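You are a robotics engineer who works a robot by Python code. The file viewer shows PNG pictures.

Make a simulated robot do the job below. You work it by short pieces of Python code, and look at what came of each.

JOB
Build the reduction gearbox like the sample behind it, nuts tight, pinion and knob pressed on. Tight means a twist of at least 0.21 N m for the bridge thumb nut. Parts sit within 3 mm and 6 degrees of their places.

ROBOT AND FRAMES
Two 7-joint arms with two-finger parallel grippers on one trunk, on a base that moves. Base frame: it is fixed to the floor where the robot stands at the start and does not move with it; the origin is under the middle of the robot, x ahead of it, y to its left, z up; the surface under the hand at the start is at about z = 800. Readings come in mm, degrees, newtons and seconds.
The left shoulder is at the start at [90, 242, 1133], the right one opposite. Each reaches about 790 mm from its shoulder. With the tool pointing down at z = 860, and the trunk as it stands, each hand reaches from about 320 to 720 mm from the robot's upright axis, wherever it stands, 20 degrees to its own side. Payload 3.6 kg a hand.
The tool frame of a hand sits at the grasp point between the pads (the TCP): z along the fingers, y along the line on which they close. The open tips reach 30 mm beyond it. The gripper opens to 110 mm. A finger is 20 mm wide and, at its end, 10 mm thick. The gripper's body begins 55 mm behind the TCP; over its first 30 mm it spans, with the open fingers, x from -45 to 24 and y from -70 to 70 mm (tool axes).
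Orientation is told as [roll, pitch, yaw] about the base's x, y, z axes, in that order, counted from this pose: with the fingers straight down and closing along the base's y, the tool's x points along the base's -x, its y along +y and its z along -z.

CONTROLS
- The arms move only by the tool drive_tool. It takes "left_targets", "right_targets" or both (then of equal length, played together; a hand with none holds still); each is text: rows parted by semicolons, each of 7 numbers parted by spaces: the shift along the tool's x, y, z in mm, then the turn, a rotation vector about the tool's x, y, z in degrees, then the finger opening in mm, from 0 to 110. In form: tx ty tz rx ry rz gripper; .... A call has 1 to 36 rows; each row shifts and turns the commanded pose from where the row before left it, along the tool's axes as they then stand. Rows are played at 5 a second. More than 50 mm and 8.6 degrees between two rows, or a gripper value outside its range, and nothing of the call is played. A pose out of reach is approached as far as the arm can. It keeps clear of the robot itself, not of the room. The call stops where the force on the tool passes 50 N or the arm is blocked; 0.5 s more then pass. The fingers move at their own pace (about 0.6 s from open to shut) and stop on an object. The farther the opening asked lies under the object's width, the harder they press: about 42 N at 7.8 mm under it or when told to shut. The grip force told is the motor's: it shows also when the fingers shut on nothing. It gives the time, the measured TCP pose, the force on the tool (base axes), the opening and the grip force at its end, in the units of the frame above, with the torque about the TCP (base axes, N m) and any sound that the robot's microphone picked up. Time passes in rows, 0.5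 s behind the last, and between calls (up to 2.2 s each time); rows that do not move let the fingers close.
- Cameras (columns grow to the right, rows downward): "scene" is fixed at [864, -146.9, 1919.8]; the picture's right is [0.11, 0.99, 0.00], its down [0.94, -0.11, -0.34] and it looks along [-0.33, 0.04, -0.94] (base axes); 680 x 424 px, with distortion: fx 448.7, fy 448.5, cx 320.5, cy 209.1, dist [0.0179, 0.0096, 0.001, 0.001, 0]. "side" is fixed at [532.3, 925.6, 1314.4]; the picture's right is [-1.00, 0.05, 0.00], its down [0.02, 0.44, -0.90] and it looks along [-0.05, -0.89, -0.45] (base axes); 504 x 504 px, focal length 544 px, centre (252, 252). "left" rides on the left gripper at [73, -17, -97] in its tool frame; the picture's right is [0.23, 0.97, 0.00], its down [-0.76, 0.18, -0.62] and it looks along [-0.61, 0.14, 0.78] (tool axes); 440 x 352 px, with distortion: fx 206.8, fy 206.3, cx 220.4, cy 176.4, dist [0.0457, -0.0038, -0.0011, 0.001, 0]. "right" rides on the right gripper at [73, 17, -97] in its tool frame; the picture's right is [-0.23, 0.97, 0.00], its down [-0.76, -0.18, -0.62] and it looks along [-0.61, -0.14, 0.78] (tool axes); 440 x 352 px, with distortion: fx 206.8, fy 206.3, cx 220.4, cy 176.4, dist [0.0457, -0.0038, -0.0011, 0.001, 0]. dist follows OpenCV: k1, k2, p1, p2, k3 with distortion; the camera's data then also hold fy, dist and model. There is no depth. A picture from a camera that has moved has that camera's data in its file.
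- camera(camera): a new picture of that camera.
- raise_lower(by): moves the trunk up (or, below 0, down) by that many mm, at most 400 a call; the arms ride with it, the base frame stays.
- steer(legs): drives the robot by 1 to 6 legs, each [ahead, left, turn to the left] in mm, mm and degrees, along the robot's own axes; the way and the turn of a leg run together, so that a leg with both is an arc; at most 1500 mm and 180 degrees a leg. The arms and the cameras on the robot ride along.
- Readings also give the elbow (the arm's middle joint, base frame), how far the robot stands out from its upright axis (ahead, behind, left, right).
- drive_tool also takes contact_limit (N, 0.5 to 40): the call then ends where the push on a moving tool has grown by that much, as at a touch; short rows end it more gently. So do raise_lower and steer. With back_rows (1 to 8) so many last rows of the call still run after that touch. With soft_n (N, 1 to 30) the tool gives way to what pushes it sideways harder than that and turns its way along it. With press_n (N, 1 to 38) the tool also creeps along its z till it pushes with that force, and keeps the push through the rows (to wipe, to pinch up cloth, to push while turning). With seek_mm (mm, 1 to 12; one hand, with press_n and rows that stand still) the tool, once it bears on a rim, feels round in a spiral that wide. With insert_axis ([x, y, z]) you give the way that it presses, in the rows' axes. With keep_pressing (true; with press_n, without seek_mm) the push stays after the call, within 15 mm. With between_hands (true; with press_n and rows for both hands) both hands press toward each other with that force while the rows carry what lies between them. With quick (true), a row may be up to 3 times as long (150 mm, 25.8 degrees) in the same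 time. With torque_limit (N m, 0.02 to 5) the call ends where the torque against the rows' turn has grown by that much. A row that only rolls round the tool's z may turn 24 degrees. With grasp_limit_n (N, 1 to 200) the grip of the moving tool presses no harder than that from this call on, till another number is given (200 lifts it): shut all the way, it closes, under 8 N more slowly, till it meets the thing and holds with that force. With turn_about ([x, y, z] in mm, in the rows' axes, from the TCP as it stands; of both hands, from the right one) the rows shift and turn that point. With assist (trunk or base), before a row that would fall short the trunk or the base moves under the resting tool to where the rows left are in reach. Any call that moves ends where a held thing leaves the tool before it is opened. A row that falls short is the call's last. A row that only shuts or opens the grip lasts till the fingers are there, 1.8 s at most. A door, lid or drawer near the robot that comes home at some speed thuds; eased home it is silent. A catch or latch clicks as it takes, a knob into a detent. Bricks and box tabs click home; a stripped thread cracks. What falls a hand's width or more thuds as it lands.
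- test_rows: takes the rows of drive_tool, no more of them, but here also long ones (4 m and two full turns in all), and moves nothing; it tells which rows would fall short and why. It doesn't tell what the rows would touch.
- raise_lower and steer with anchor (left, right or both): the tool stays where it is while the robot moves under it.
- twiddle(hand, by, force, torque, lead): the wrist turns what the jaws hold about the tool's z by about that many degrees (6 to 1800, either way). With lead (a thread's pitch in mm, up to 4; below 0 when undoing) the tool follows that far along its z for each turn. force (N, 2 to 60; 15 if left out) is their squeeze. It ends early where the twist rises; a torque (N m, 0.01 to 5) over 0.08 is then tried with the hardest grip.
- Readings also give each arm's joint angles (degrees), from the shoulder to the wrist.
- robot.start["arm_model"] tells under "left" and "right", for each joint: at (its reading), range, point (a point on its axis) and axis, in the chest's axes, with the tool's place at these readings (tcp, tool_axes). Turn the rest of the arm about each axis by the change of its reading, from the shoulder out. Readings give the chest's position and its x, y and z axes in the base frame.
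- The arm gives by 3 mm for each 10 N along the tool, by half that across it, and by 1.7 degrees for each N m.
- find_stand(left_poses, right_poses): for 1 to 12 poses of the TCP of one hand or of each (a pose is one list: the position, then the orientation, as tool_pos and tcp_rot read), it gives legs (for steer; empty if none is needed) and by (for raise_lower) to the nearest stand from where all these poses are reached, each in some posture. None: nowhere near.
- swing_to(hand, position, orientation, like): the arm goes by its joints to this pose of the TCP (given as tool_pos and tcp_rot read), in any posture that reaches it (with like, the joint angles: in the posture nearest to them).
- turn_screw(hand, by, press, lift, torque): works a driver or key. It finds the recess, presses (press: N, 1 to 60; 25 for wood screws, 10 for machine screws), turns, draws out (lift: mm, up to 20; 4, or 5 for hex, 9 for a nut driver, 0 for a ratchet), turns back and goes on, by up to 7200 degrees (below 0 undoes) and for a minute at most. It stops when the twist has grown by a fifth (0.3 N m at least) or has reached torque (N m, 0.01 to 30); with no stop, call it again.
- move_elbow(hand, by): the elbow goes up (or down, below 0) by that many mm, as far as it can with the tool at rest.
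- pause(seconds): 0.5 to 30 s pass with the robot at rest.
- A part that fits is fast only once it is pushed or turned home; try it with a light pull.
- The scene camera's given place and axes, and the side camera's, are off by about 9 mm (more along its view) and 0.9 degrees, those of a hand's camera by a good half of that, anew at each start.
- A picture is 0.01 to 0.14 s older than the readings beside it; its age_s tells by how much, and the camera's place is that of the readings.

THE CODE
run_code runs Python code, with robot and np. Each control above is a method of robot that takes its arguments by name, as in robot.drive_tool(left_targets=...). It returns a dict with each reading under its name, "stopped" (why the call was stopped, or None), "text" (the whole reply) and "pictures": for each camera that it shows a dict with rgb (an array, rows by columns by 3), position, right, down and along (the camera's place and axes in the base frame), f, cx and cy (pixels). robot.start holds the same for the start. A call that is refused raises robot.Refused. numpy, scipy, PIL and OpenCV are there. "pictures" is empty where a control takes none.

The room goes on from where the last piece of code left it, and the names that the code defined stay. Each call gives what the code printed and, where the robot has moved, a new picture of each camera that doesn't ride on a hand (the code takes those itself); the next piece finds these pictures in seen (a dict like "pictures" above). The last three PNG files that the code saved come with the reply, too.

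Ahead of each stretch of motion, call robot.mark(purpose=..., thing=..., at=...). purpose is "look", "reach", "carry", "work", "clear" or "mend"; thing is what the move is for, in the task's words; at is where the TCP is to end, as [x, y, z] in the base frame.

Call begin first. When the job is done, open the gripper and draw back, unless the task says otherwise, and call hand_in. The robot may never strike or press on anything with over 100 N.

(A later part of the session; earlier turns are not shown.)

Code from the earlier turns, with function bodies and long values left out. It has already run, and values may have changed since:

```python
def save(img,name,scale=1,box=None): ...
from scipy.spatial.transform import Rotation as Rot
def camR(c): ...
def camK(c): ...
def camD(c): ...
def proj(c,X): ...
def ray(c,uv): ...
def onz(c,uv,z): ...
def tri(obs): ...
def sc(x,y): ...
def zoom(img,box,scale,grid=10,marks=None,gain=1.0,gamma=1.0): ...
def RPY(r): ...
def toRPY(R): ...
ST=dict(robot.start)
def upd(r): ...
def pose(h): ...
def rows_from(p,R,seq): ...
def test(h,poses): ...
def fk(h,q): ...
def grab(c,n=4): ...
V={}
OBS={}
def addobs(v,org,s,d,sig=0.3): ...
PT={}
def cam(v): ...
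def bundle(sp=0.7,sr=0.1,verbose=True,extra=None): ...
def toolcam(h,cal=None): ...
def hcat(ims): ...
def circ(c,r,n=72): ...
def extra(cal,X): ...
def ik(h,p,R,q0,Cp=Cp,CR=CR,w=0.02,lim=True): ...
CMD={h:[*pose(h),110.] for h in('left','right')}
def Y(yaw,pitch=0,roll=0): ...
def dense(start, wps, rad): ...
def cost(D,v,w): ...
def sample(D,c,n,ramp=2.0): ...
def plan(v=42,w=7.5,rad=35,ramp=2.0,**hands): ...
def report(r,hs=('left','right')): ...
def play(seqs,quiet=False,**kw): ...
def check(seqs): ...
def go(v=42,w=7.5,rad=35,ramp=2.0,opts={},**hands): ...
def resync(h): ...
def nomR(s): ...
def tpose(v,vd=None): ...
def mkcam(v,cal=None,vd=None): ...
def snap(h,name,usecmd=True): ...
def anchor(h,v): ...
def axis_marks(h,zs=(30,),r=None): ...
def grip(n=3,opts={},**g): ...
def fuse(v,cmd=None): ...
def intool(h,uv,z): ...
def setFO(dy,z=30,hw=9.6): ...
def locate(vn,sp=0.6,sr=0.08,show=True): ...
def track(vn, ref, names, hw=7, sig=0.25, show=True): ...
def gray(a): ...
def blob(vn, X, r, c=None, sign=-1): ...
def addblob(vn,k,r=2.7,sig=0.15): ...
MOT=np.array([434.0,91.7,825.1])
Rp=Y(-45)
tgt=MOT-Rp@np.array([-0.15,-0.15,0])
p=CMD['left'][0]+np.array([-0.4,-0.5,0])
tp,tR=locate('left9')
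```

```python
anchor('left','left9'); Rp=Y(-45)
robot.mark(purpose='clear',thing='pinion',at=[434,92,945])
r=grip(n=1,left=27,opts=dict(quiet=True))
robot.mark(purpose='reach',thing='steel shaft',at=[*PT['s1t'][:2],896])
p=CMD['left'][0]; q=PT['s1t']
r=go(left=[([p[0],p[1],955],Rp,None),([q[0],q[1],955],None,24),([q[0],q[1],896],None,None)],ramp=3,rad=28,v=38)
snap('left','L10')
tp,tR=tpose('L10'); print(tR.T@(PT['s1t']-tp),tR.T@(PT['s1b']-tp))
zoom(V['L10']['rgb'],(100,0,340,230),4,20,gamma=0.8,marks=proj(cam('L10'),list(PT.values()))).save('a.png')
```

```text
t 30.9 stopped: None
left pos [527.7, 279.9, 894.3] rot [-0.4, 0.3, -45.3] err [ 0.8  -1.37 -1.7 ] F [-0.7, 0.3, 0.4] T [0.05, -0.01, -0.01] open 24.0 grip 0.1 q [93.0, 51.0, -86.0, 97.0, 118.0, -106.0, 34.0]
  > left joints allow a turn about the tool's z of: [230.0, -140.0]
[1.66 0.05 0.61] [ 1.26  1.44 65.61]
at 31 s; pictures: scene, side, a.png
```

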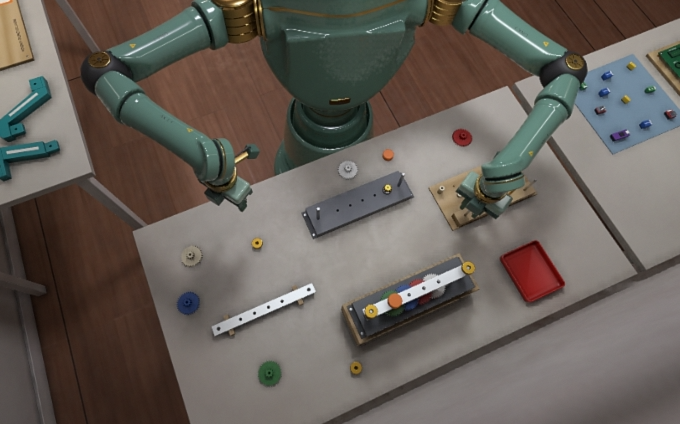

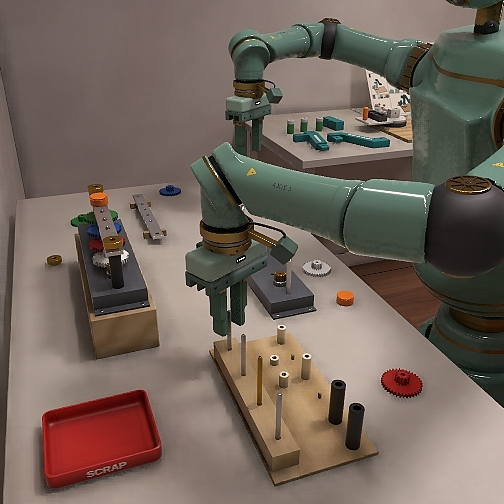

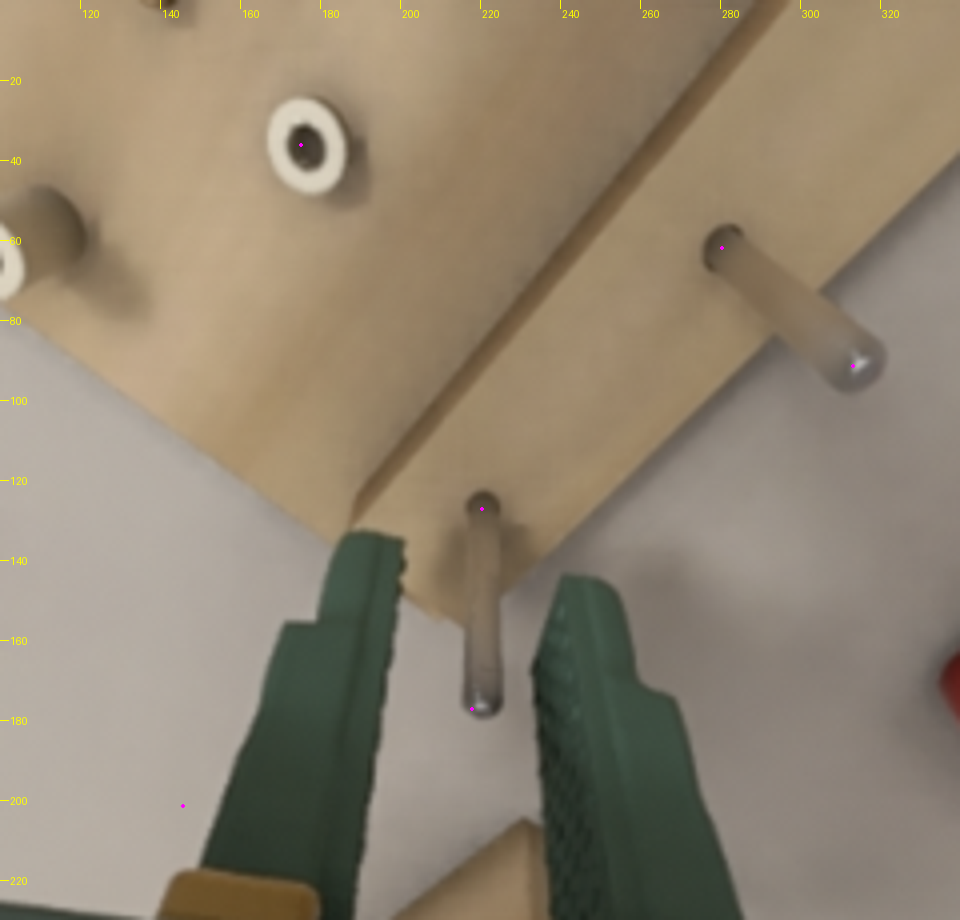

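```python
CMD['left'][0]=tp.copy(); CMD['left'][1]=Rot.from_matrix([tR,Rp]).mean().as_matrix()
p=tp+tR@np.array([1.2,1.4,0]); p[2]=895
r=play({'left':[(p,Rp,16),(p,Rp,10),(p,Rp,0),(p,Rp,0),(p,Rp,0)]})
snap('left','L11')
zoom(V['L11']['rgb'],(190,110,250,200),7,gamma=0.8,marks=axis_marks('left',range(0,70,10))).save('a.png')
```

```text
t 32.1 stopped: None
left pos [527.9, 282.7, 896.6] rot [0.0, -0.1, -44.7] err [-0.29  0.81  1.6 ] F [0.5, 0.3, 0.3] T [0.01, -0.02, 0.0] open 4.7 grip 42.3 q [92.0, 52.0, -86.0, 97.0, 118.0, -106.0, 34.0]
  > left joints allow a turn about the tool's z of: [230.0, -140.0]
at 32 s; pictures: scene, side, a.png
```

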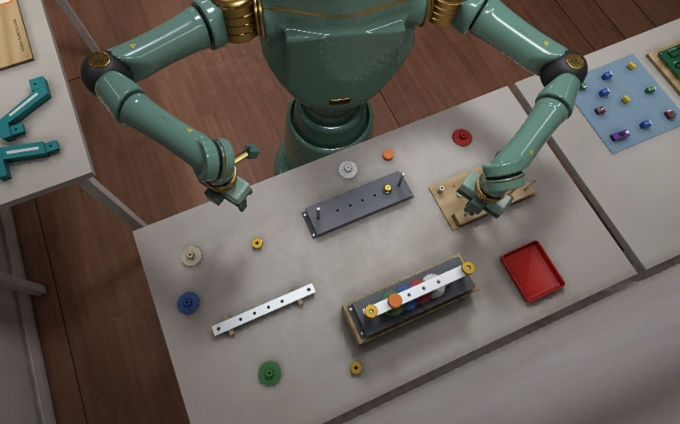

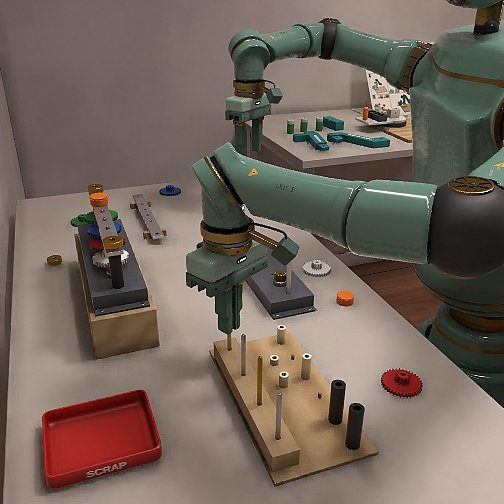

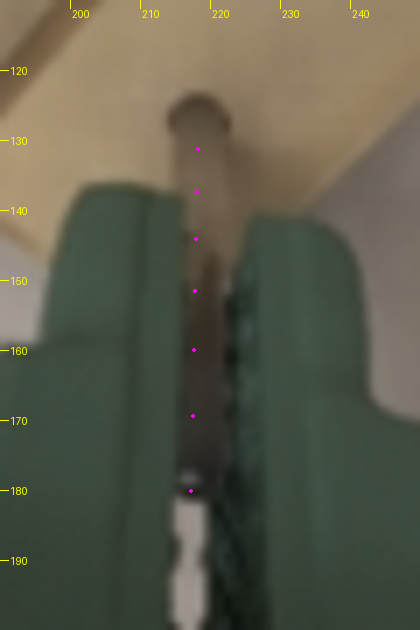

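```python
def go(v=40,w=7.5,rad=30,ramp=3.0,hold=0,opts={},**hands):
    s=plan(v,w,rad,ramp,**hands)
    for h in s: s[h]=s[h]+[s[h][-1]]*hold
    t=check(s)
    if 'every row is in reach' not in t: print('NOT MOVED:',t); return None
    return play(s,**opts)
def report(r,hs=('left','right')):
    print('t',r.get('t'),'stopped:',r['stopped'])
    for h in hs:
        print(h,'pos',ST[h+'_tool_pos'],'rot',ST[h+'_tcp_rot'],'err',pose(h)[0]-CMD[h][0],'F',ST[h+'_wrist_force'],'T',ST[h+'_torque'],'open',ST[h+'_opening'],'grip',ST[h+'_grasp_force'])
    for l in r['text'].split('\n'):
        if not l.startswith(('left_','right_','trunk','robot x','stands','chest','t:','left joints','right joints')): print('  >',l)
q=PT['h4']; p=CMD['left'][0]
robot.mark(purpose='carry',thing='steel shaft',at=[q[0],q[1],905])
r=go(left=[([p[0],p[1],1000],Rp,None),([q[0],q[1],1000],None,None),([q[0],q[1],922],None,None)],hold=2,rad=38)
snap('left','L12'); snap('side','S12')
a=zoom(V['L12']['rgb'],(120,0,340,200),4,20,gamma=0.8,marks=proj(cam('L12'),list(PT.values())))
b=zoom(V['S12']['rgb'],(245,215,305,300),9,gamma=0.8,marks=proj(cam('S12'),[PT['h4']+[0,0,z] for z in (0,5,10,20,30)]))
hcat([a,b]).save('a.png')
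```

```text
t 35.2 stopped: None
left pos [443.7, 57.6, 919.8] rot [0.0, -0.1, -44.7] err [-0.55  0.34 -2.2 ] F [0.0, 0.0, -0.8] T [0.02, 0.01, -0.02] open 4.9 grip 42.4
at 35 s; pictures: scene, side, a.png
```

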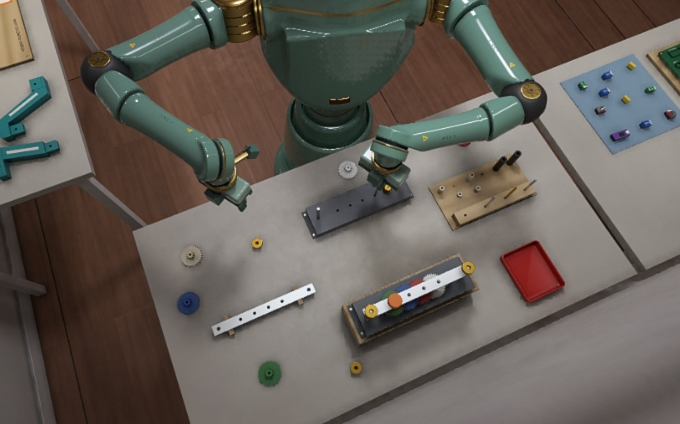

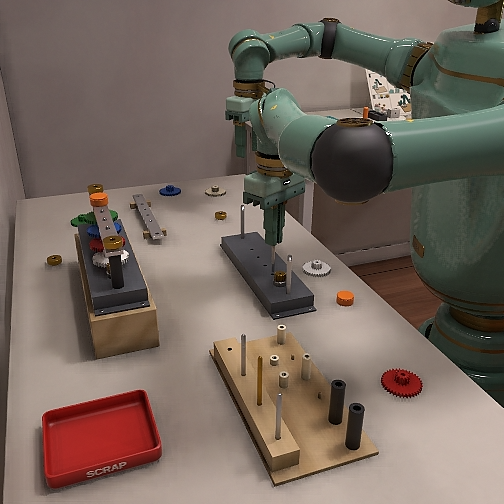

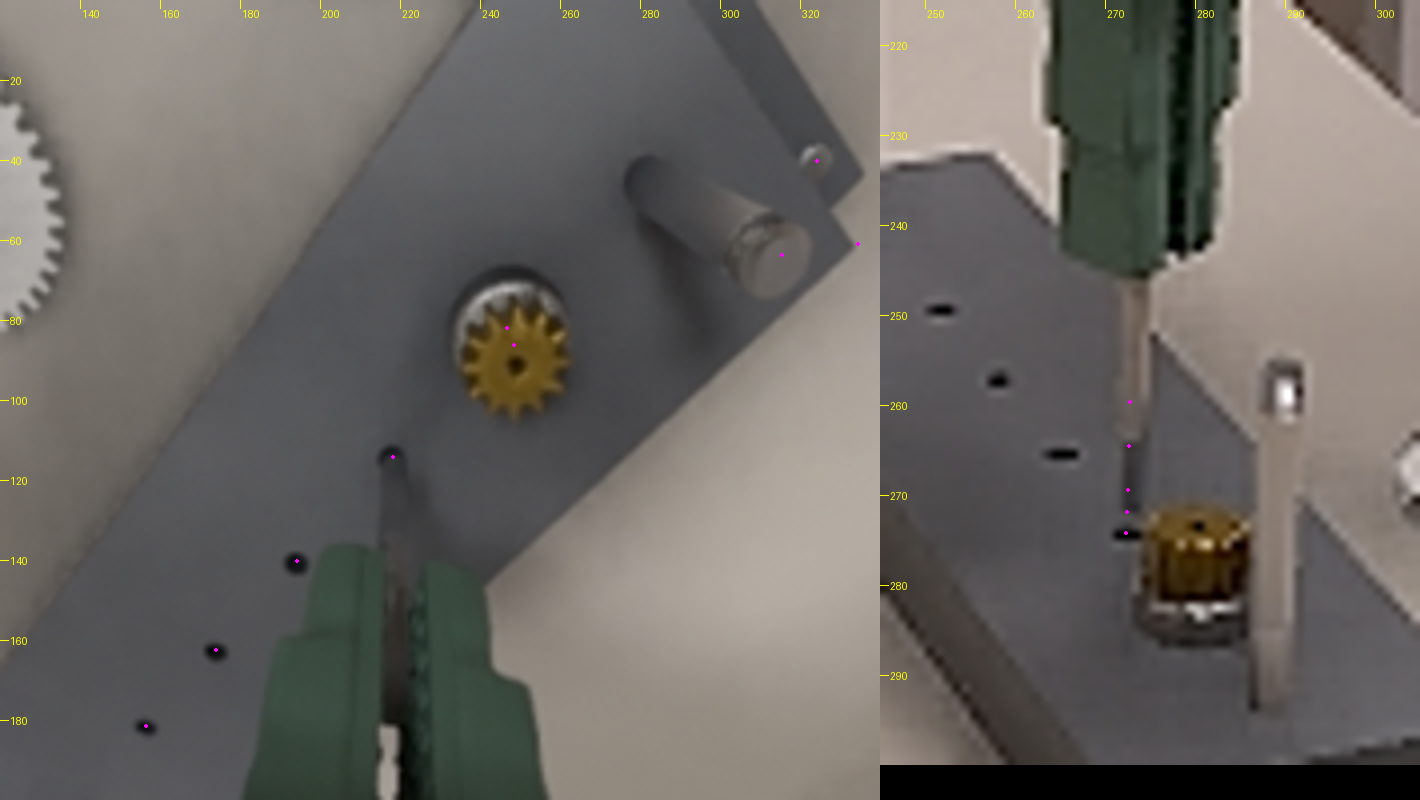

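```python
for k in('h1','h2','h3'): addblob('L12',k,3.1)
addobs('L12',(120,0),4,dict(scf1=(815,159),pcf1=(855,245),stud1=(775,258),mpin=(516,365)),0.4)
OBS['side0']['mpin']=(245+(1198-880)/9,215+526/9,0.4)
tp,tR=locate('L12'); print(tR.T@(PT['h4']-tp),tp-CMD['left'][0])
c=toolcam('left')
m=list(proj(cam('L12'),circ(PT['h4'],3.2,16)))+list(proj(c,circ([0,0,88],3,12)))+list(proj(c,[[0,s*3,z] for s in(-1,1) for z in range(35,90,10)]))
a=zoom(V['L12']['rgb']-40,(200,100,240,145),14,gain=3,marks=m)
m=proj(cam('S12'),[tp+tR@[0,0,z] for z in range(35,95,5)])
b=zoom(V['S12']['rgb'],(260,240,285,280),16,gamma=0.8,marks=m)
hcat([a,b]).save('a.png')
```

```text
L12 h1 [156.5 181.9] [ 0.46 -0.37  0.  ] 51
L12 h2 [173.93 163.07] [ 0.52 -0.64  0.  ] 55
L12 h3 [194.07 141.  ] [ 0.48 -0.66  0.  ] 54
L12 vd [-0.14  0.56 -0.1  -0.01  0.03 -0.14] res [[-0.1, 0.1], [0.0, -0.1], [-0.0, -0.2], [-0.1, 0.8], [0.0, 0.1], [0.5, 0.2]] 
  pose [443.83  58.54 920.3 ] [ -0.01  -0.11 -44.86] sd [0.14 0.14 0.2 ]
[-1.01 -0.59 95.18] [-0.42  1.28 -1.7 ]
at 35 s; pictures: a.png
```

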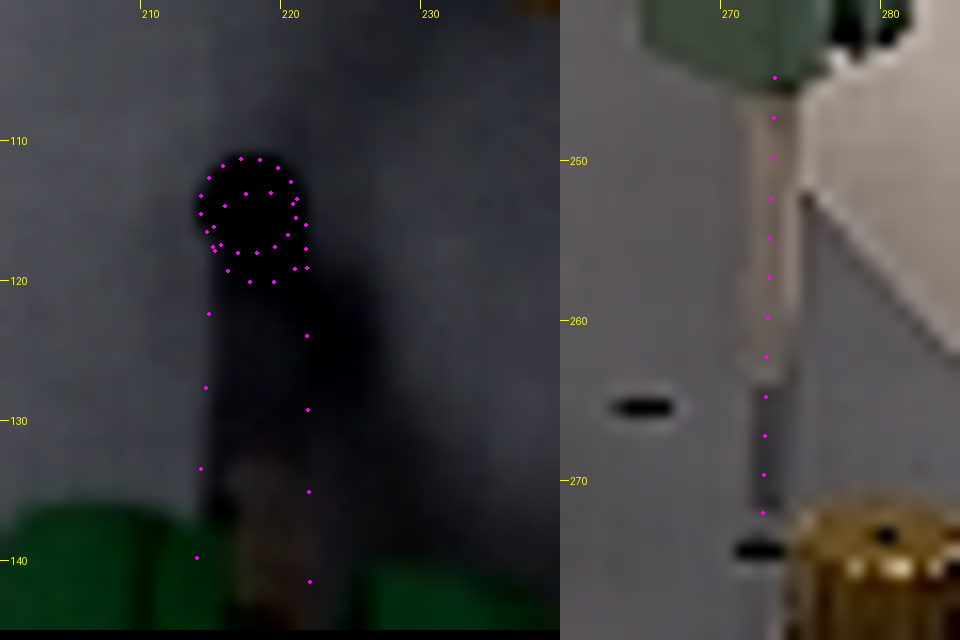

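```python
def insert(h,corr,zs,zfirst=1.5,lim=6,g=0,**kw):
    p=CMD[h][0]+np.array([corr[0],corr[1],0]); R=CMD[h][1]
    return play({h:[(p-[0,0,d],R,g) for d in zs]},contact_limit=lim,**kw)
d=(PT['h4']-tp)*0.85
r=insert('left',d,[1,2.5,4.5,7,11,15,19,23,26,28.5])
snap('left','L13')
for k in('h1','h2','h3'): addblob('L13',k,3.1)
tp,tR=locate('L13'); print(tR.T@(PT['h4']-tp),tp-CMD['left'][0])
zoom(V['L13']['rgb'],(170,90,280,200),5,20,gamma=0.7).save('a.png')
```

```text
t 37.5 stopped: None
left pos [444.5, 56.9, 893.1] rot [0.1, 0.1, -44.9] err [-0.11  0.73 -0.4 ] F [-1.0, 0.6, 0.5] T [0.08, 0.04, 0.0] open 4.9 grip 42.0
L13 h1 [150.7  197.53] [0.05 0.1  0.  ] 55
L13 h2 [169.66 177.76] [ 0.15 -0.11  0.  ] 53
L13 h3 [191.91 154.4 ] [ 0.28 -0.09  0.  ] 47
L13 vd [-0.25  0.14  0.09 -0.02 -0.    0.01] res [[-0.0, 0.1], [0.1, -0.0], [-0.0, -0.1]] 
  pose [444.41  57.03 893.63] [  0.09   0.02 -44.85] sd [0.23 0.25 0.39]
[ 0.26 -0.05 68.5 ] [-0.2   0.85  0.13]
at 38 s; pictures: scene, side, a.png
```

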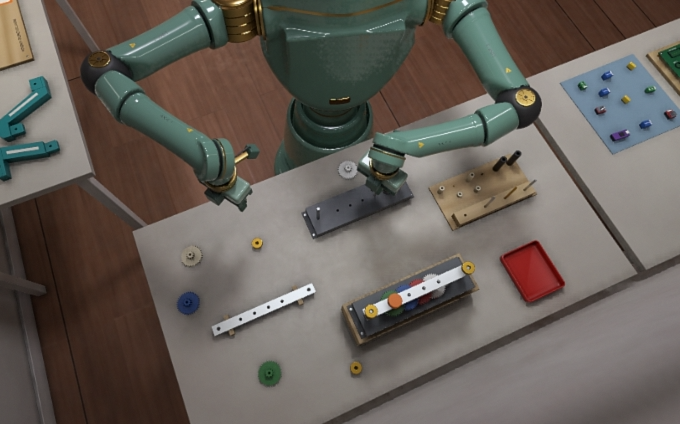

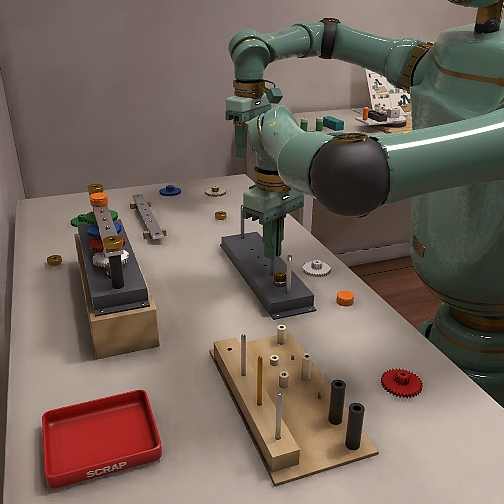

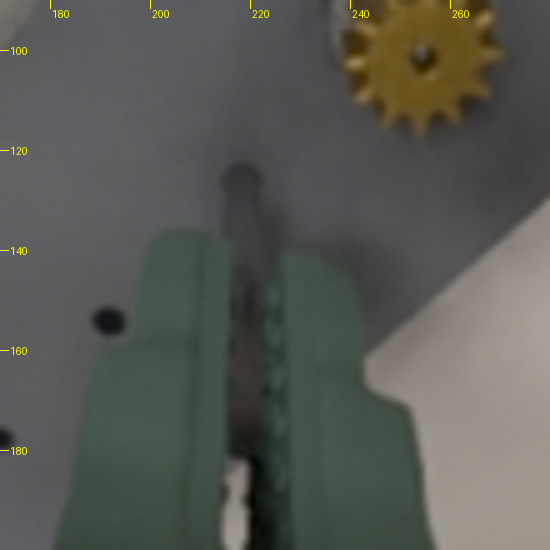

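```python
r=insert('left',[0,0],[1.2,2.4],lim=6)
print(ST['left_tool_pos'])
```

```text
t 38.3 stopped: None
left pos [444.2, 56.7, 892.9] rot [0.3, 0.1, -44.8] err [-0.41  0.53  1.8 ] F [0.4, 2.2, 4.7] T [0.13, -0.03, -0.02] open 4.9 grip 42.3
[444.2, 56.7, 892.9]
at 38 s; pictures: scene, side
```

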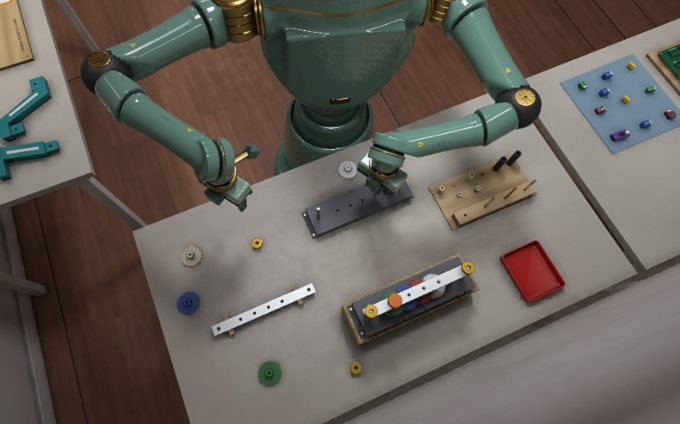

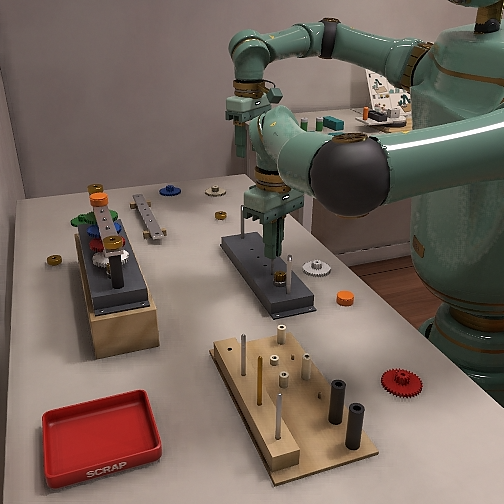

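```python
addobs('L10',(100,0),4,dict(s1b=(483,508),s2b=(724,248),sp1=(306,147),s1t=(482,703),s2t=(859,363)),0.4)
for vn in('left0','left1','left3','scene0'):
    for k in('s1t','s2t','s3t','s4t'):
        if k in OBS[vn]: OBS[vn][k]=(*OBS[vn][k][:2],1.0)
sd=bundle(0.55,0.08,extra=extra,verbose=False)
for k in ['s1b','s1t','s2b','s2t','s3b','s3t','s4b','s4t','sp1','sp2','sp3','sp4','h1','h2','h3','h4','mpin']: print(k,PT[k])
CMD['left'][0]=CMD['left'][0]+[-0.3,0.8,-0.2]
def reach_kit(q,z,thing,op=24,rel=16,zt=955,R=None,v=40):
    h='left'; p=CMD[h][0]; R=Rp if R is None else R
    robot.mark(purpose='clear',thing='placed part',at=[p[0],p[1],zt])
    r=grip(n=1,left=rel,opts=dict(quiet=True))
    robot.mark(purpose='reach',thing=thing,at=[q[0],q[1],z])
    return go(left=[([p[0],p[1],zt],None,None),([q[0],q[1],zt],R,op),([q[0],q[1],z],None,None)],rad=25,v=v,hold=1)
q=(PT['s2b']+PT['s2t'])/2
r=reach_kit(q,896,'steel shaft')
snap('left','L14')
tp,tR=tpose('L14'); print(tR.T@(PT['s2t']-tp),tR.T@(PT['s2b']-tp))
zoom(V['L14']['rgb'],(180,110,260,200),6,gamma=0.8,marks=axis_marks('left',[tp[2]-894,tp[2]-829.1])).save('a.png')
```

```text
s1b [527.81 281.93 828.81]
s1t [527.1  282.23 893.88]
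s2b [510.21 339.21 828.81]
s2t [509.7  338.98 893.88]
s3b [493.03 396.66 828.81]
s3t [492.46 395.95 902.06]
s4b [475.25 453.97 828.81]
s4t [474.86 452.64 893.88]
sp1 [462.83 286.99 814.83]
sp2 [454.71 335.67 823.64]
sp3 [447.13 236.56 832.84]
sp4 [421.6  320.37 841.7 ]
h1 [475.72 -46.11 824.84]
h2 [465.33 -11.66 824.84]
h3 [454.83  22.83 824.84]
h4 [444.43  57.17 824.84]
mpin [434.35  91.5  845.47]
t 42.8 stopped: None
left pos [512.0, 338.0, 897.1] rot [-0.1, 0.0, -45.0] err [ 2.05 -1.09  1.1 ] F [0.7, -0.8, 0.3] T [0.0, -0.01, 0.01] open 23.8 grip 0.1
[ 2.28 -0.7   4.06] [ 2.04 -0.04 69.12]
at 43 s; pictures: scene, side, a.png
```

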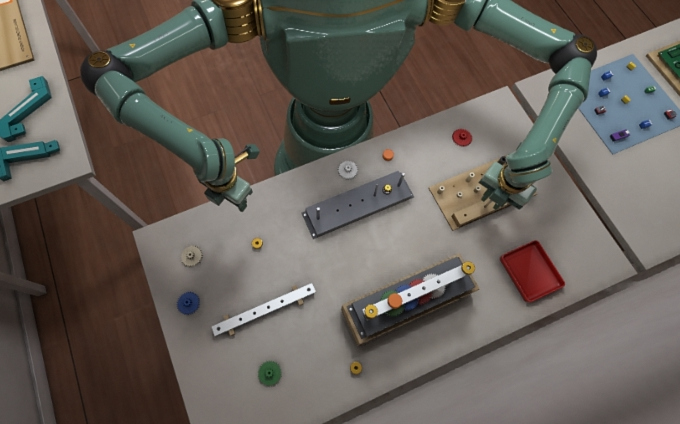

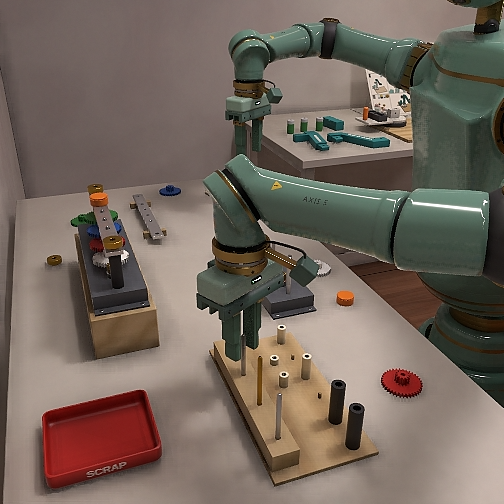

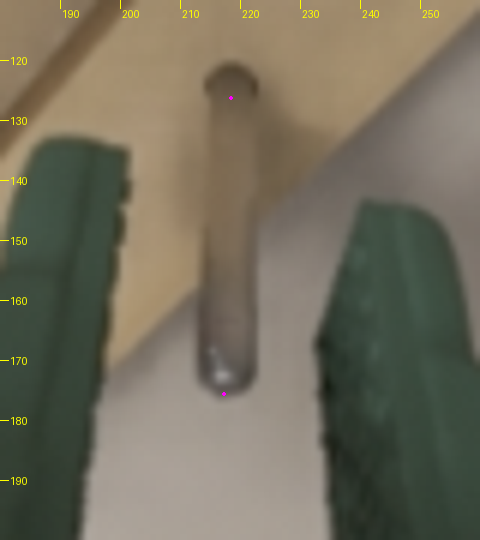

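```python
def carry(q,zh,thing,off=(0,0),zt=1000,R=None,zend=None,rad=38,v=40):
    h='left'; p=CMD[h][0]; R=CMD[h][1] if R is None else R
    t=np.array([q[0],q[1],0])-R@np.array([off[0],off[1],0])
    robot.mark(purpose='carry',thing=thing,at=[t[0],t[1],zend or zh])
    return go(left=[([p[0],p[1],zt],None,None),([t[0],t[1],zt],R,None),([t[0],t[1],zh],None,None)],hold=2,rad=rad,v=v)
r=grip(n=1,left=0)
OFF=np.array([1.7,0,0]); TIP=90+1.2
r=carry(PT['h3'],825+TIP+6,'steel shaft',OFF,zend=894)
snap('left','L15'); snap('side','S15')
for k in('h1','h2'): addblob('L15',k,3.1)
track('L15','L12',['mpin','stud1'])
tp,tR=locate('L15'); print(tR.T@(PT['h3']-tp)-OFF,tp-CMD['left'][0])
def shaftview(vn,sn,k,off,tip):
    tp,tR=tpose(vn); c=toolcam('left')
    m=list(proj(cam(vn),circ(PT[k],3.2,12)))+list(proj(c,circ(off+[0,0,tip-2],3,12)))+list(proj(c,[off+[0,s*3,z] for s in(-1,1) for z in range(35,85,10)]))+list(proj(c,[off+[0,0,tip-87.5]]))
    a=zoom(V[vn]['rgb']-25,(200,100,240,185),7,gain=2.2,marks=m)
    m=proj(cam(sn),[tp+tR@(off+[0,0,z]) for z in np.arange(tip,34,-10)]+[PT[k]]); u=m[-1]
    b=zoom(V[sn]['rgb'],(u[0]-12,u[1]-32,u[0]+12,u[1]+5),16,gamma=0.8,marks=m)
    hcat([a,b]).save('a.png')
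shaftview('L15','S15','h3',OFF,TIP)
```

```text
t 43.5 stopped: None
left pos [511.9, 337.9, 897.2] rot [-0.1, 0.1, -45.0] err [ 1.95 -1.19  1.2 ] F [-0.7, 0.0, 0.1] T [0.01, -0.02, -0.01] open 4.5 grip 41.5
t 46.9 stopped: None
left pos [456.3, 21.9, 922.9] rot [0.0, -0.1, -45.0] err [0.26 0.28 0.7 ] F [0.5, 0.7, 0.4] T [0.02, -0.01, 0.02] open 4.8 grip 42.0
L15 h1 [175.44 160.61] [ 0.78 -0.28  0.  ] 52
L15 h2 [195.63 138.43] [ 0.79 -0.27  0.  ] 47
mpin [0.81 1.13] 0.83; 
L15 vd [-0.61  0.13 -0.26  0.01  0.02 -0.01] res [[-0.0, 0.0], [-0.0, -0.0]] 
  pose [455.23  21.88 922.13] [  0.01  -0.06 -44.99] sd [0.25 0.28 0.49]
[-0.65  0.37 97.29] [-0.81  0.26 -0.07]
at 47 s; pictures: scene, side, a.png
```

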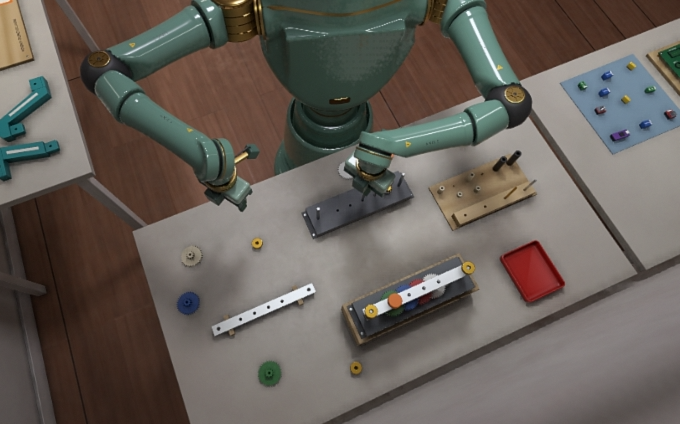

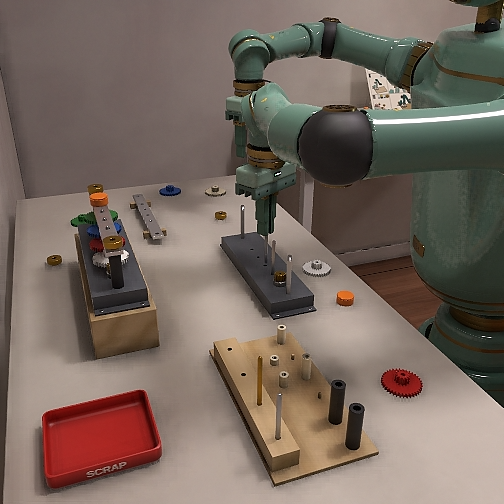

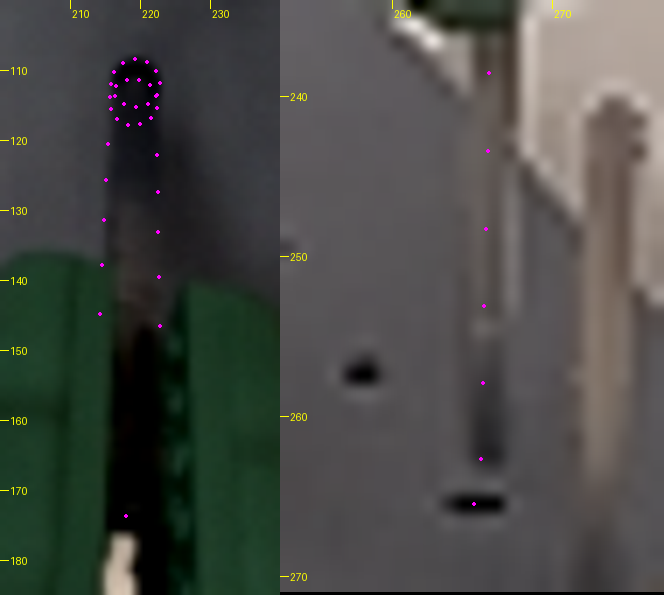

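```python
d=tR@np.array([-0.95,0.37,0])*0.9
gap=97.3-TIP
r=insert('left',d,[1.5,gap-2,gap,gap+2.5,gap+6.5,gap+11,gap+15.5,gap+19,gap+21.5,gap+23.5])
```

```text
t 48.5 stopped: stopped in row 5 (left hand): the force on the tool changed by as much as was asked; the commanded pose now lies on the row's line, as far along as the tool got
left pos [457.2, 21.5, 914.4] rot [-0.1, 0.1, -45.0] err [ 0.32  0.25 21.8 ] F [-1.6, -0.2, -0.5] T [0.05, 0.13, 0.05] open 4.8 grip 42.2
  > stopped in row 5 (left hand): the force on the tool changed by as much as was asked; the commanded pose now lies on the row's line, as far along as the tool got
at 48 s; pictures: scene, side
```

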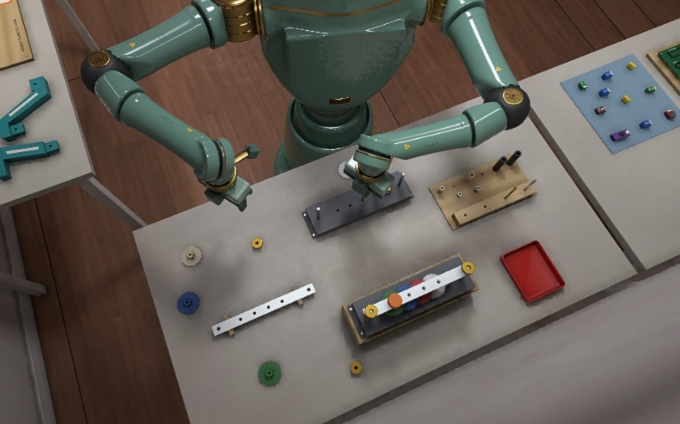

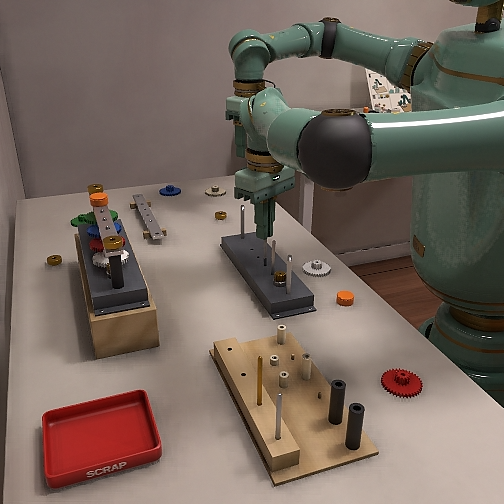

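```python
CMD['left'][0][2]=914.0
snap('left','L16'); snap('side','S16')
for k in('h1','h2'): addblob('L16',k,3.1)
tp,tR=locate('L16'); print(tR.T@(PT['h3']-tp)-OFF,tp-CMD['left'][0])
shaftview('L16','S16','h3',OFF,TIP)
```

```text
L16 h1 [173.77 163.47] [0.29 0.06 0.  ] 56
L16 h2 [194.49 140.71] [0.3  0.03 0.  ] 49
L16 vd [-0.26 -0.05 -0.04 -0.    0.01 -0.  ] res [[-0.0, 0.0], [0.0, -0.0]] 
  pose [456.88  21.22 914.76] [ -0.03   0.1  -45.02] sd [0.25 0.27 0.48]
[ 0.73 -0.26 89.93] [ 0.   -0.04  0.76]
at 48 s; pictures: a.png
```

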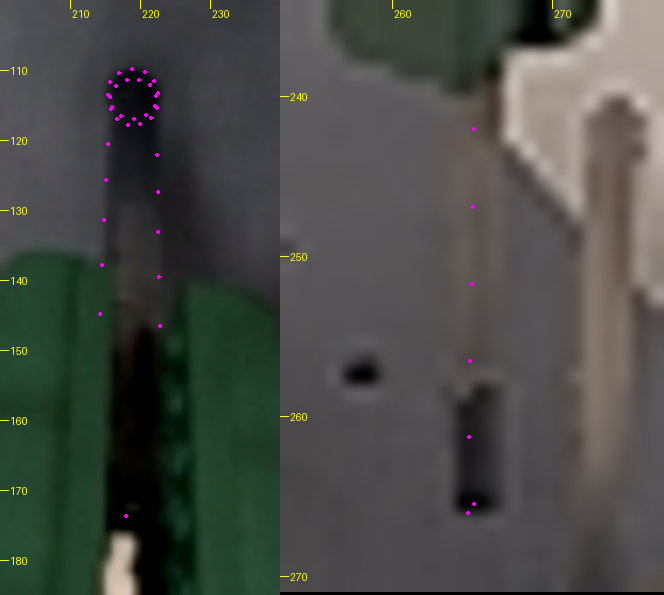

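```python
d=tR@np.array([0.6,-0.25,0])
r=insert('left',d,[0.3,1.5,3.5,7,11,15,18.5,20.5,22],lim=9)
```

```text
t 50.4 stopped: None
left pos [457.1, 22.5, 894.9] rot [0.0, 0.0, -45.0] err [0.83 1.   2.9 ] F [0.3, 0.3, 2.4] T [0.06, 0.08, 0.0] open 4.8 grip 42.4
at 50 s; pictures: scene, side
```

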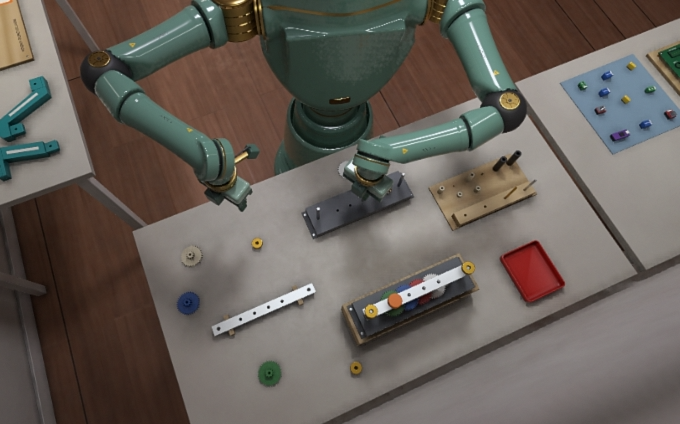

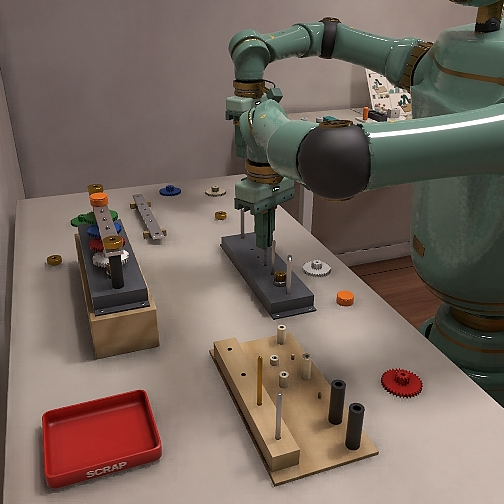

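```python
q=PT['s4b']+[-0.2,-0.4,0]-np.array([1.3,-1.0,0])
r=reach_kit(q,895,'steel shaft')
snap('left','L17')
tp,tR=tpose('L17'); print(tR.T@(PT['s4t']-tp),tR.T@(PT['s4b']-tp))
zoom(V['L17']['rgb'],(180,110,260,200),6,gamma=0.8,marks=axis_marks('left',[tp[2]-894,tp[2]-828.8])).save('a.png')
```

```text
t 54.9 stopped: None
left pos [473.4, 455.4, 898.2] rot [0.1, 0.5, -45.2] err [-0.35  0.83  3.2 ] F [-0.1, 0.8, 0.1] T [0.04, -0.02, 0.01] open 23.6 grip 0.1
[-3.35 -0.95  4.69] [-3.16  0.18 69.75]
at 55 s; pictures: scene, side, a.png
```

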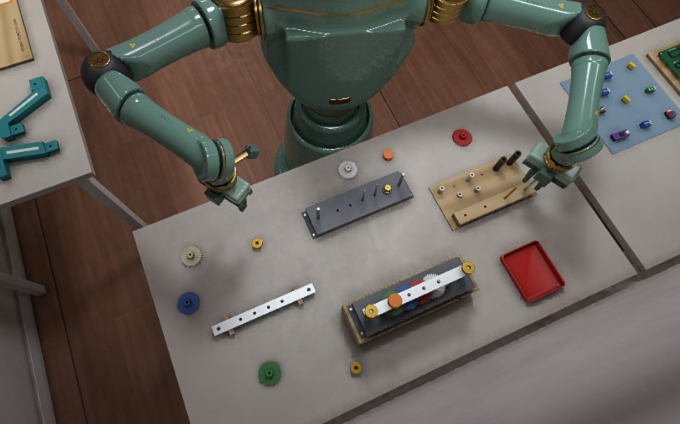

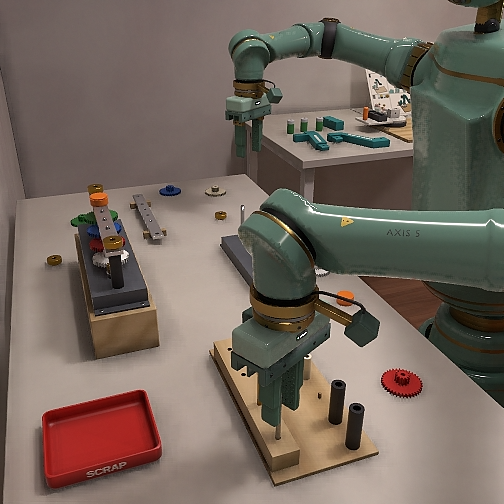

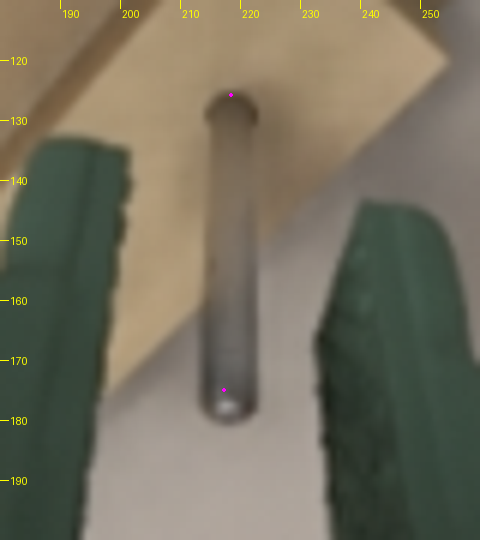

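```python
CMD['left'][0]=CMD['left'][0]+[0,0,1.5]
r=grip(n=1,left=0)
snap('left','L18')
OFF=np.array([-3.2,0,0]); TIP=91.9
r=carry(PT['h2'],825+TIP+6,'steel shaft',OFF,zend=895)
snap('left','L19'); snap('side','S19')
addblob('L19','h1',3.1)
track('L19','L15',['mpin'])
tp,tR=locate('L19'); print(tR.T@(PT['h2']-tp)-OFF,tp-CMD['left'][0])
shaftview('L19','S19','h2',OFF,TIP)
zoom(V['L18']['rgb'],(200,110,240,190),6,gamma=0.7,marks=proj(toolcam('left'),[OFF+[0,0,z] for z in (4.4,69.5)])).save('b.png')
```

```text
t 55.4 stopped: None
left pos [473.2, 455.2, 897.5] rot [0.4, 0.0, -45.2] err [-0.55  0.63  1.  ] F [0.2, 0.1, -0.3] T [-0.06, -0.02, 0.0] open 4.7 grip 42.0
t 59.7 stopped: None
left pos [466.8, -11.1, 925.0] rot [0.2, 0.1, -45.3] err [ 3.73 -1.71  2.1 ] F [-0.7, -0.7, -0.8] T [0.02, 0.02, 0.02] open 5.0 grip 41.7
L19 h1 [193.81 138.02] [ 0.4  -0.72  0.  ] 48

L19 vd [-0.25  0.52 -0.3   0.02  0.01 -0.  ] res [[0.0, -0.0]] 
  pose [466.1  -10.72 924.55] [  0.21   0.05 -45.24] sd [0.27 0.28 0.53]
[ 2.98 -1.56 99.7 ] [ 3.03 -1.33  1.65]
at 60 s; pictures: scene, side, a.png, b.png
```

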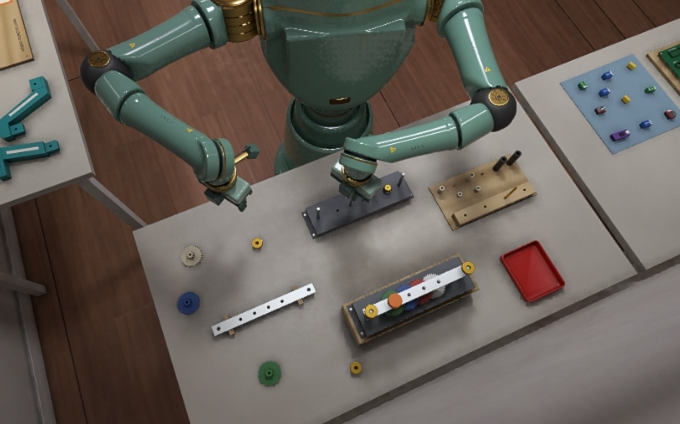

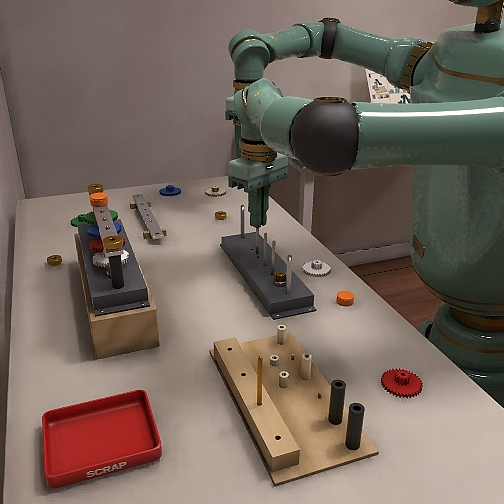

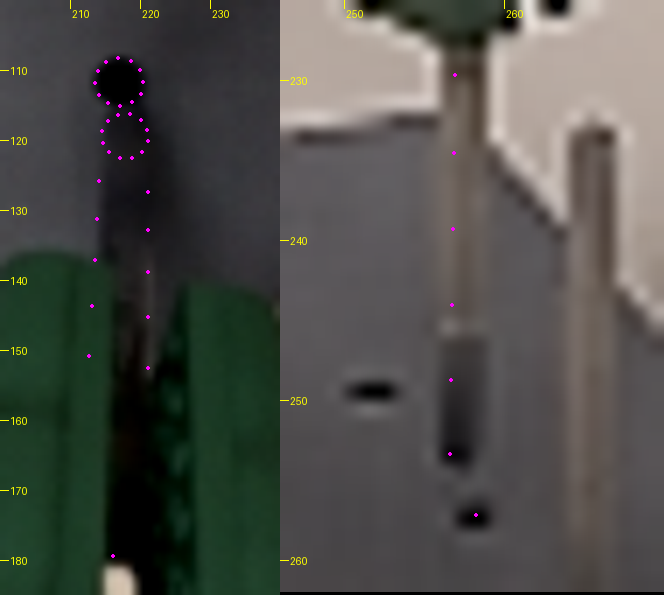

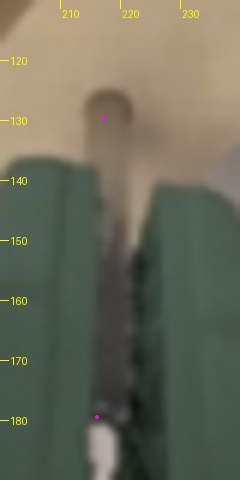

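```python
OFF=np.array([-2.4,0,0])
def nudge(h,d,n=3,g=None):
    p,R,g0=CMD[h]; g=g0 if g is None else g
    fr={1:[1],2:[.6,1],3:[.35,.8,1],4:[.2,.55,.85,1]}[n]
    return play({h:[(p+np.array(d)*f,R,g) for f in fr]})
d=tR@np.array([2.2,-1.56,0])*0.75; d[2]=-5.5
r=nudge('left',d)
snap('left','L20'); snap('side','S20')
addblob('L20','h1',3.1)
tp,tR=locate('L20'); print(tR.T@(PT['h2']-tp)-OFF,tp-CMD['left'][0])
shaftview('L20','S20','h2',OFF,TIP)
```

```text
t 60.7 stopped: None
left pos [464.5, -10.4, 918.4] rot [0.1, 0.0, -45.0] err [ 3.42 -1.35  1.  ] F [0.7, 0.1, -0.4] T [-0.02, 0.04, -0.01] open 5.0 grip 41.5
L20 h1 [193.91 143.28] [ 0.82 -0.71  0.  ] 48
L20 vd [-0.57  0.46 -0.42  0.02  0.02 -0.  ] res [[0.0, -0.1]] 
  pose [463.74  -9.8  918.01] [  0.14  -0.02 -45.11] sd [0.28 0.28 0.53]
[-0.01 -0.41 93.17] [ 2.66 -0.76  0.61]
at 61 s; pictures: scene, side, a.png
```

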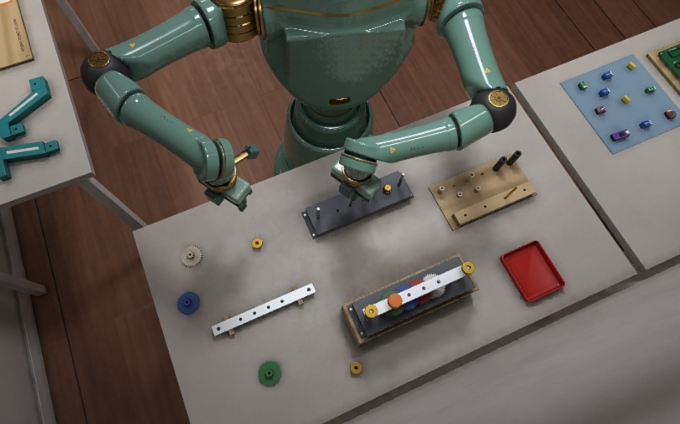

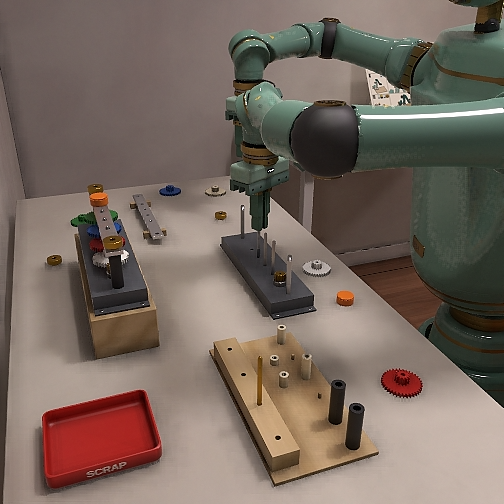

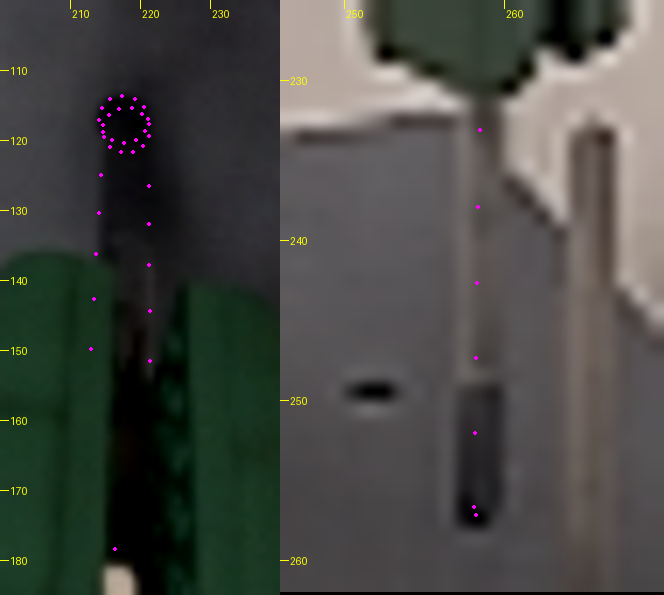

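```python
d=tR@np.array([0,-0.55,0])
r=insert('left',d,[0.7,2,4,7,11,15,19,22,24],lim=10)
if r['stopped'] is None and ST['left_tool_pos'][2]<897:
    CMD['left'][0]=CMD['left'][0]+[1.5,-0.3,0.5]
    q=PT['s3b']+[-0.2,-0.3,0]
    r=reach_kit(q,903,'brass shaft',zt=960)
    snap('left','L21')
    tp,tR=tpose('L21'); print(tR.T@(PT['s3t']-tp),tR.T@(PT['s3b']-tp))
    zoom(V['L21']['rgb'],(180,110,260,200),6,gamma=0.8,marks=axis_marks('left',[tp[2]-902,tp[2]-828.8])).save('a.png')
```

```text
t 62.8 stopped: None
left pos [462.8, -9.4, 895.7] rot [0.6, -0.3, -45.2] err [2.11 0.03 2.3 ] F [2.9, 0.0, 1.9] T [-0.01, -0.2, -0.03] open 5.0 grip 41.9
t 67.0 stopped: None
left pos [495.2, 395.7, 905.2] rot [0.3, 0.1, -44.9] err [ 2.37 -0.66  2.2 ] F [0.2, 0.3, 0.8] T [0.0, 0.0, 0.01] open 24.1 grip 0.1
[ 1.55 -1.29  3.06] [ 1.54 -0.69 76.31]
at 67 s; pictures: scene, side, a.png
```

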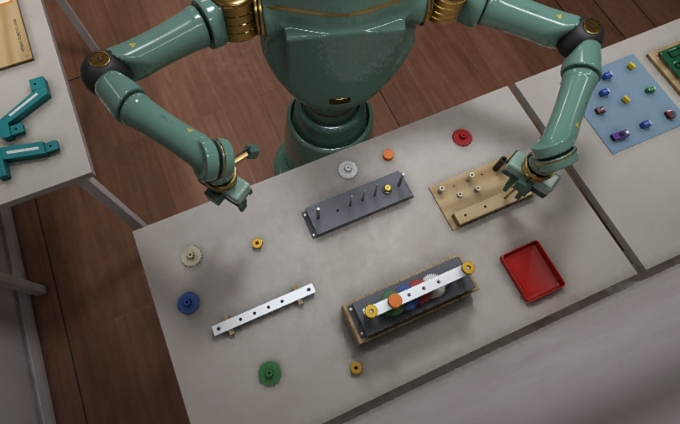

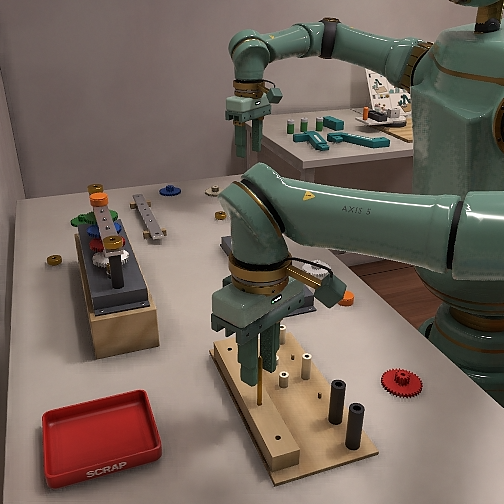

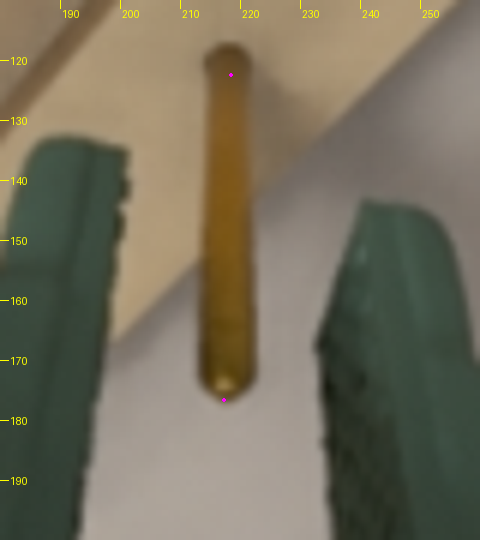

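```python
CMD['left'][0]=CMD['left'][0]+[1.3,-0.5,1.3]
r=grip(n=1,left=0)
snap('left','L22')
OFF=np.array([1.4,0,0]); TIP=98.6
r=carry(PT['h1'],825+TIP+5,'brass shaft',OFF,zt=1012,zend=902)
snap('left','L23'); snap('side','S23')
a=zoom(V['L23']['rgb'],(60,20,330,240),4,20,gamma=0.7,marks=proj(cam('L23'),list(PT.values())))
b=zoom(V['L22']['rgb'],(200,105,240,190),6,gamma=0.7,marks=proj(toolcam('left'),[OFF+[0,0,z] for z in (3.1,76.3)]))
hcat([a,b]).save('b.png')
tp,tR=tpose('L23'); print(tR.T@(PT['h1']-tp)-OFF,tp-CMD['left'][0])
shaftview('L23','S23','h1',OFF,TIP)
```

```text
t 67.6 stopped: None
left pos [493.2, 395.7, 904.7] rot [0.3, 0.1, -44.9] err [-0.93 -0.16  0.4 ] F [0.5, 0.3, 0.0] T [0.01, 0.02, -0.04] open 4.8 grip 42.2
t 71.9 stopped: None
left pos [474.5, -47.4, 926.3] rot [0.3, 0.2, -44.9] err [-2.21 -0.3  -2.3 ] F [-1.3, -0.7, -0.1] T [0.02, -0.01, 0.01] open 4.8 grip 41.7
[ -1.84   0.75 101.4 ] [-2.02  0.21 -2.36]
at 72 s; pictures: scene, side, b.png, a.png
```

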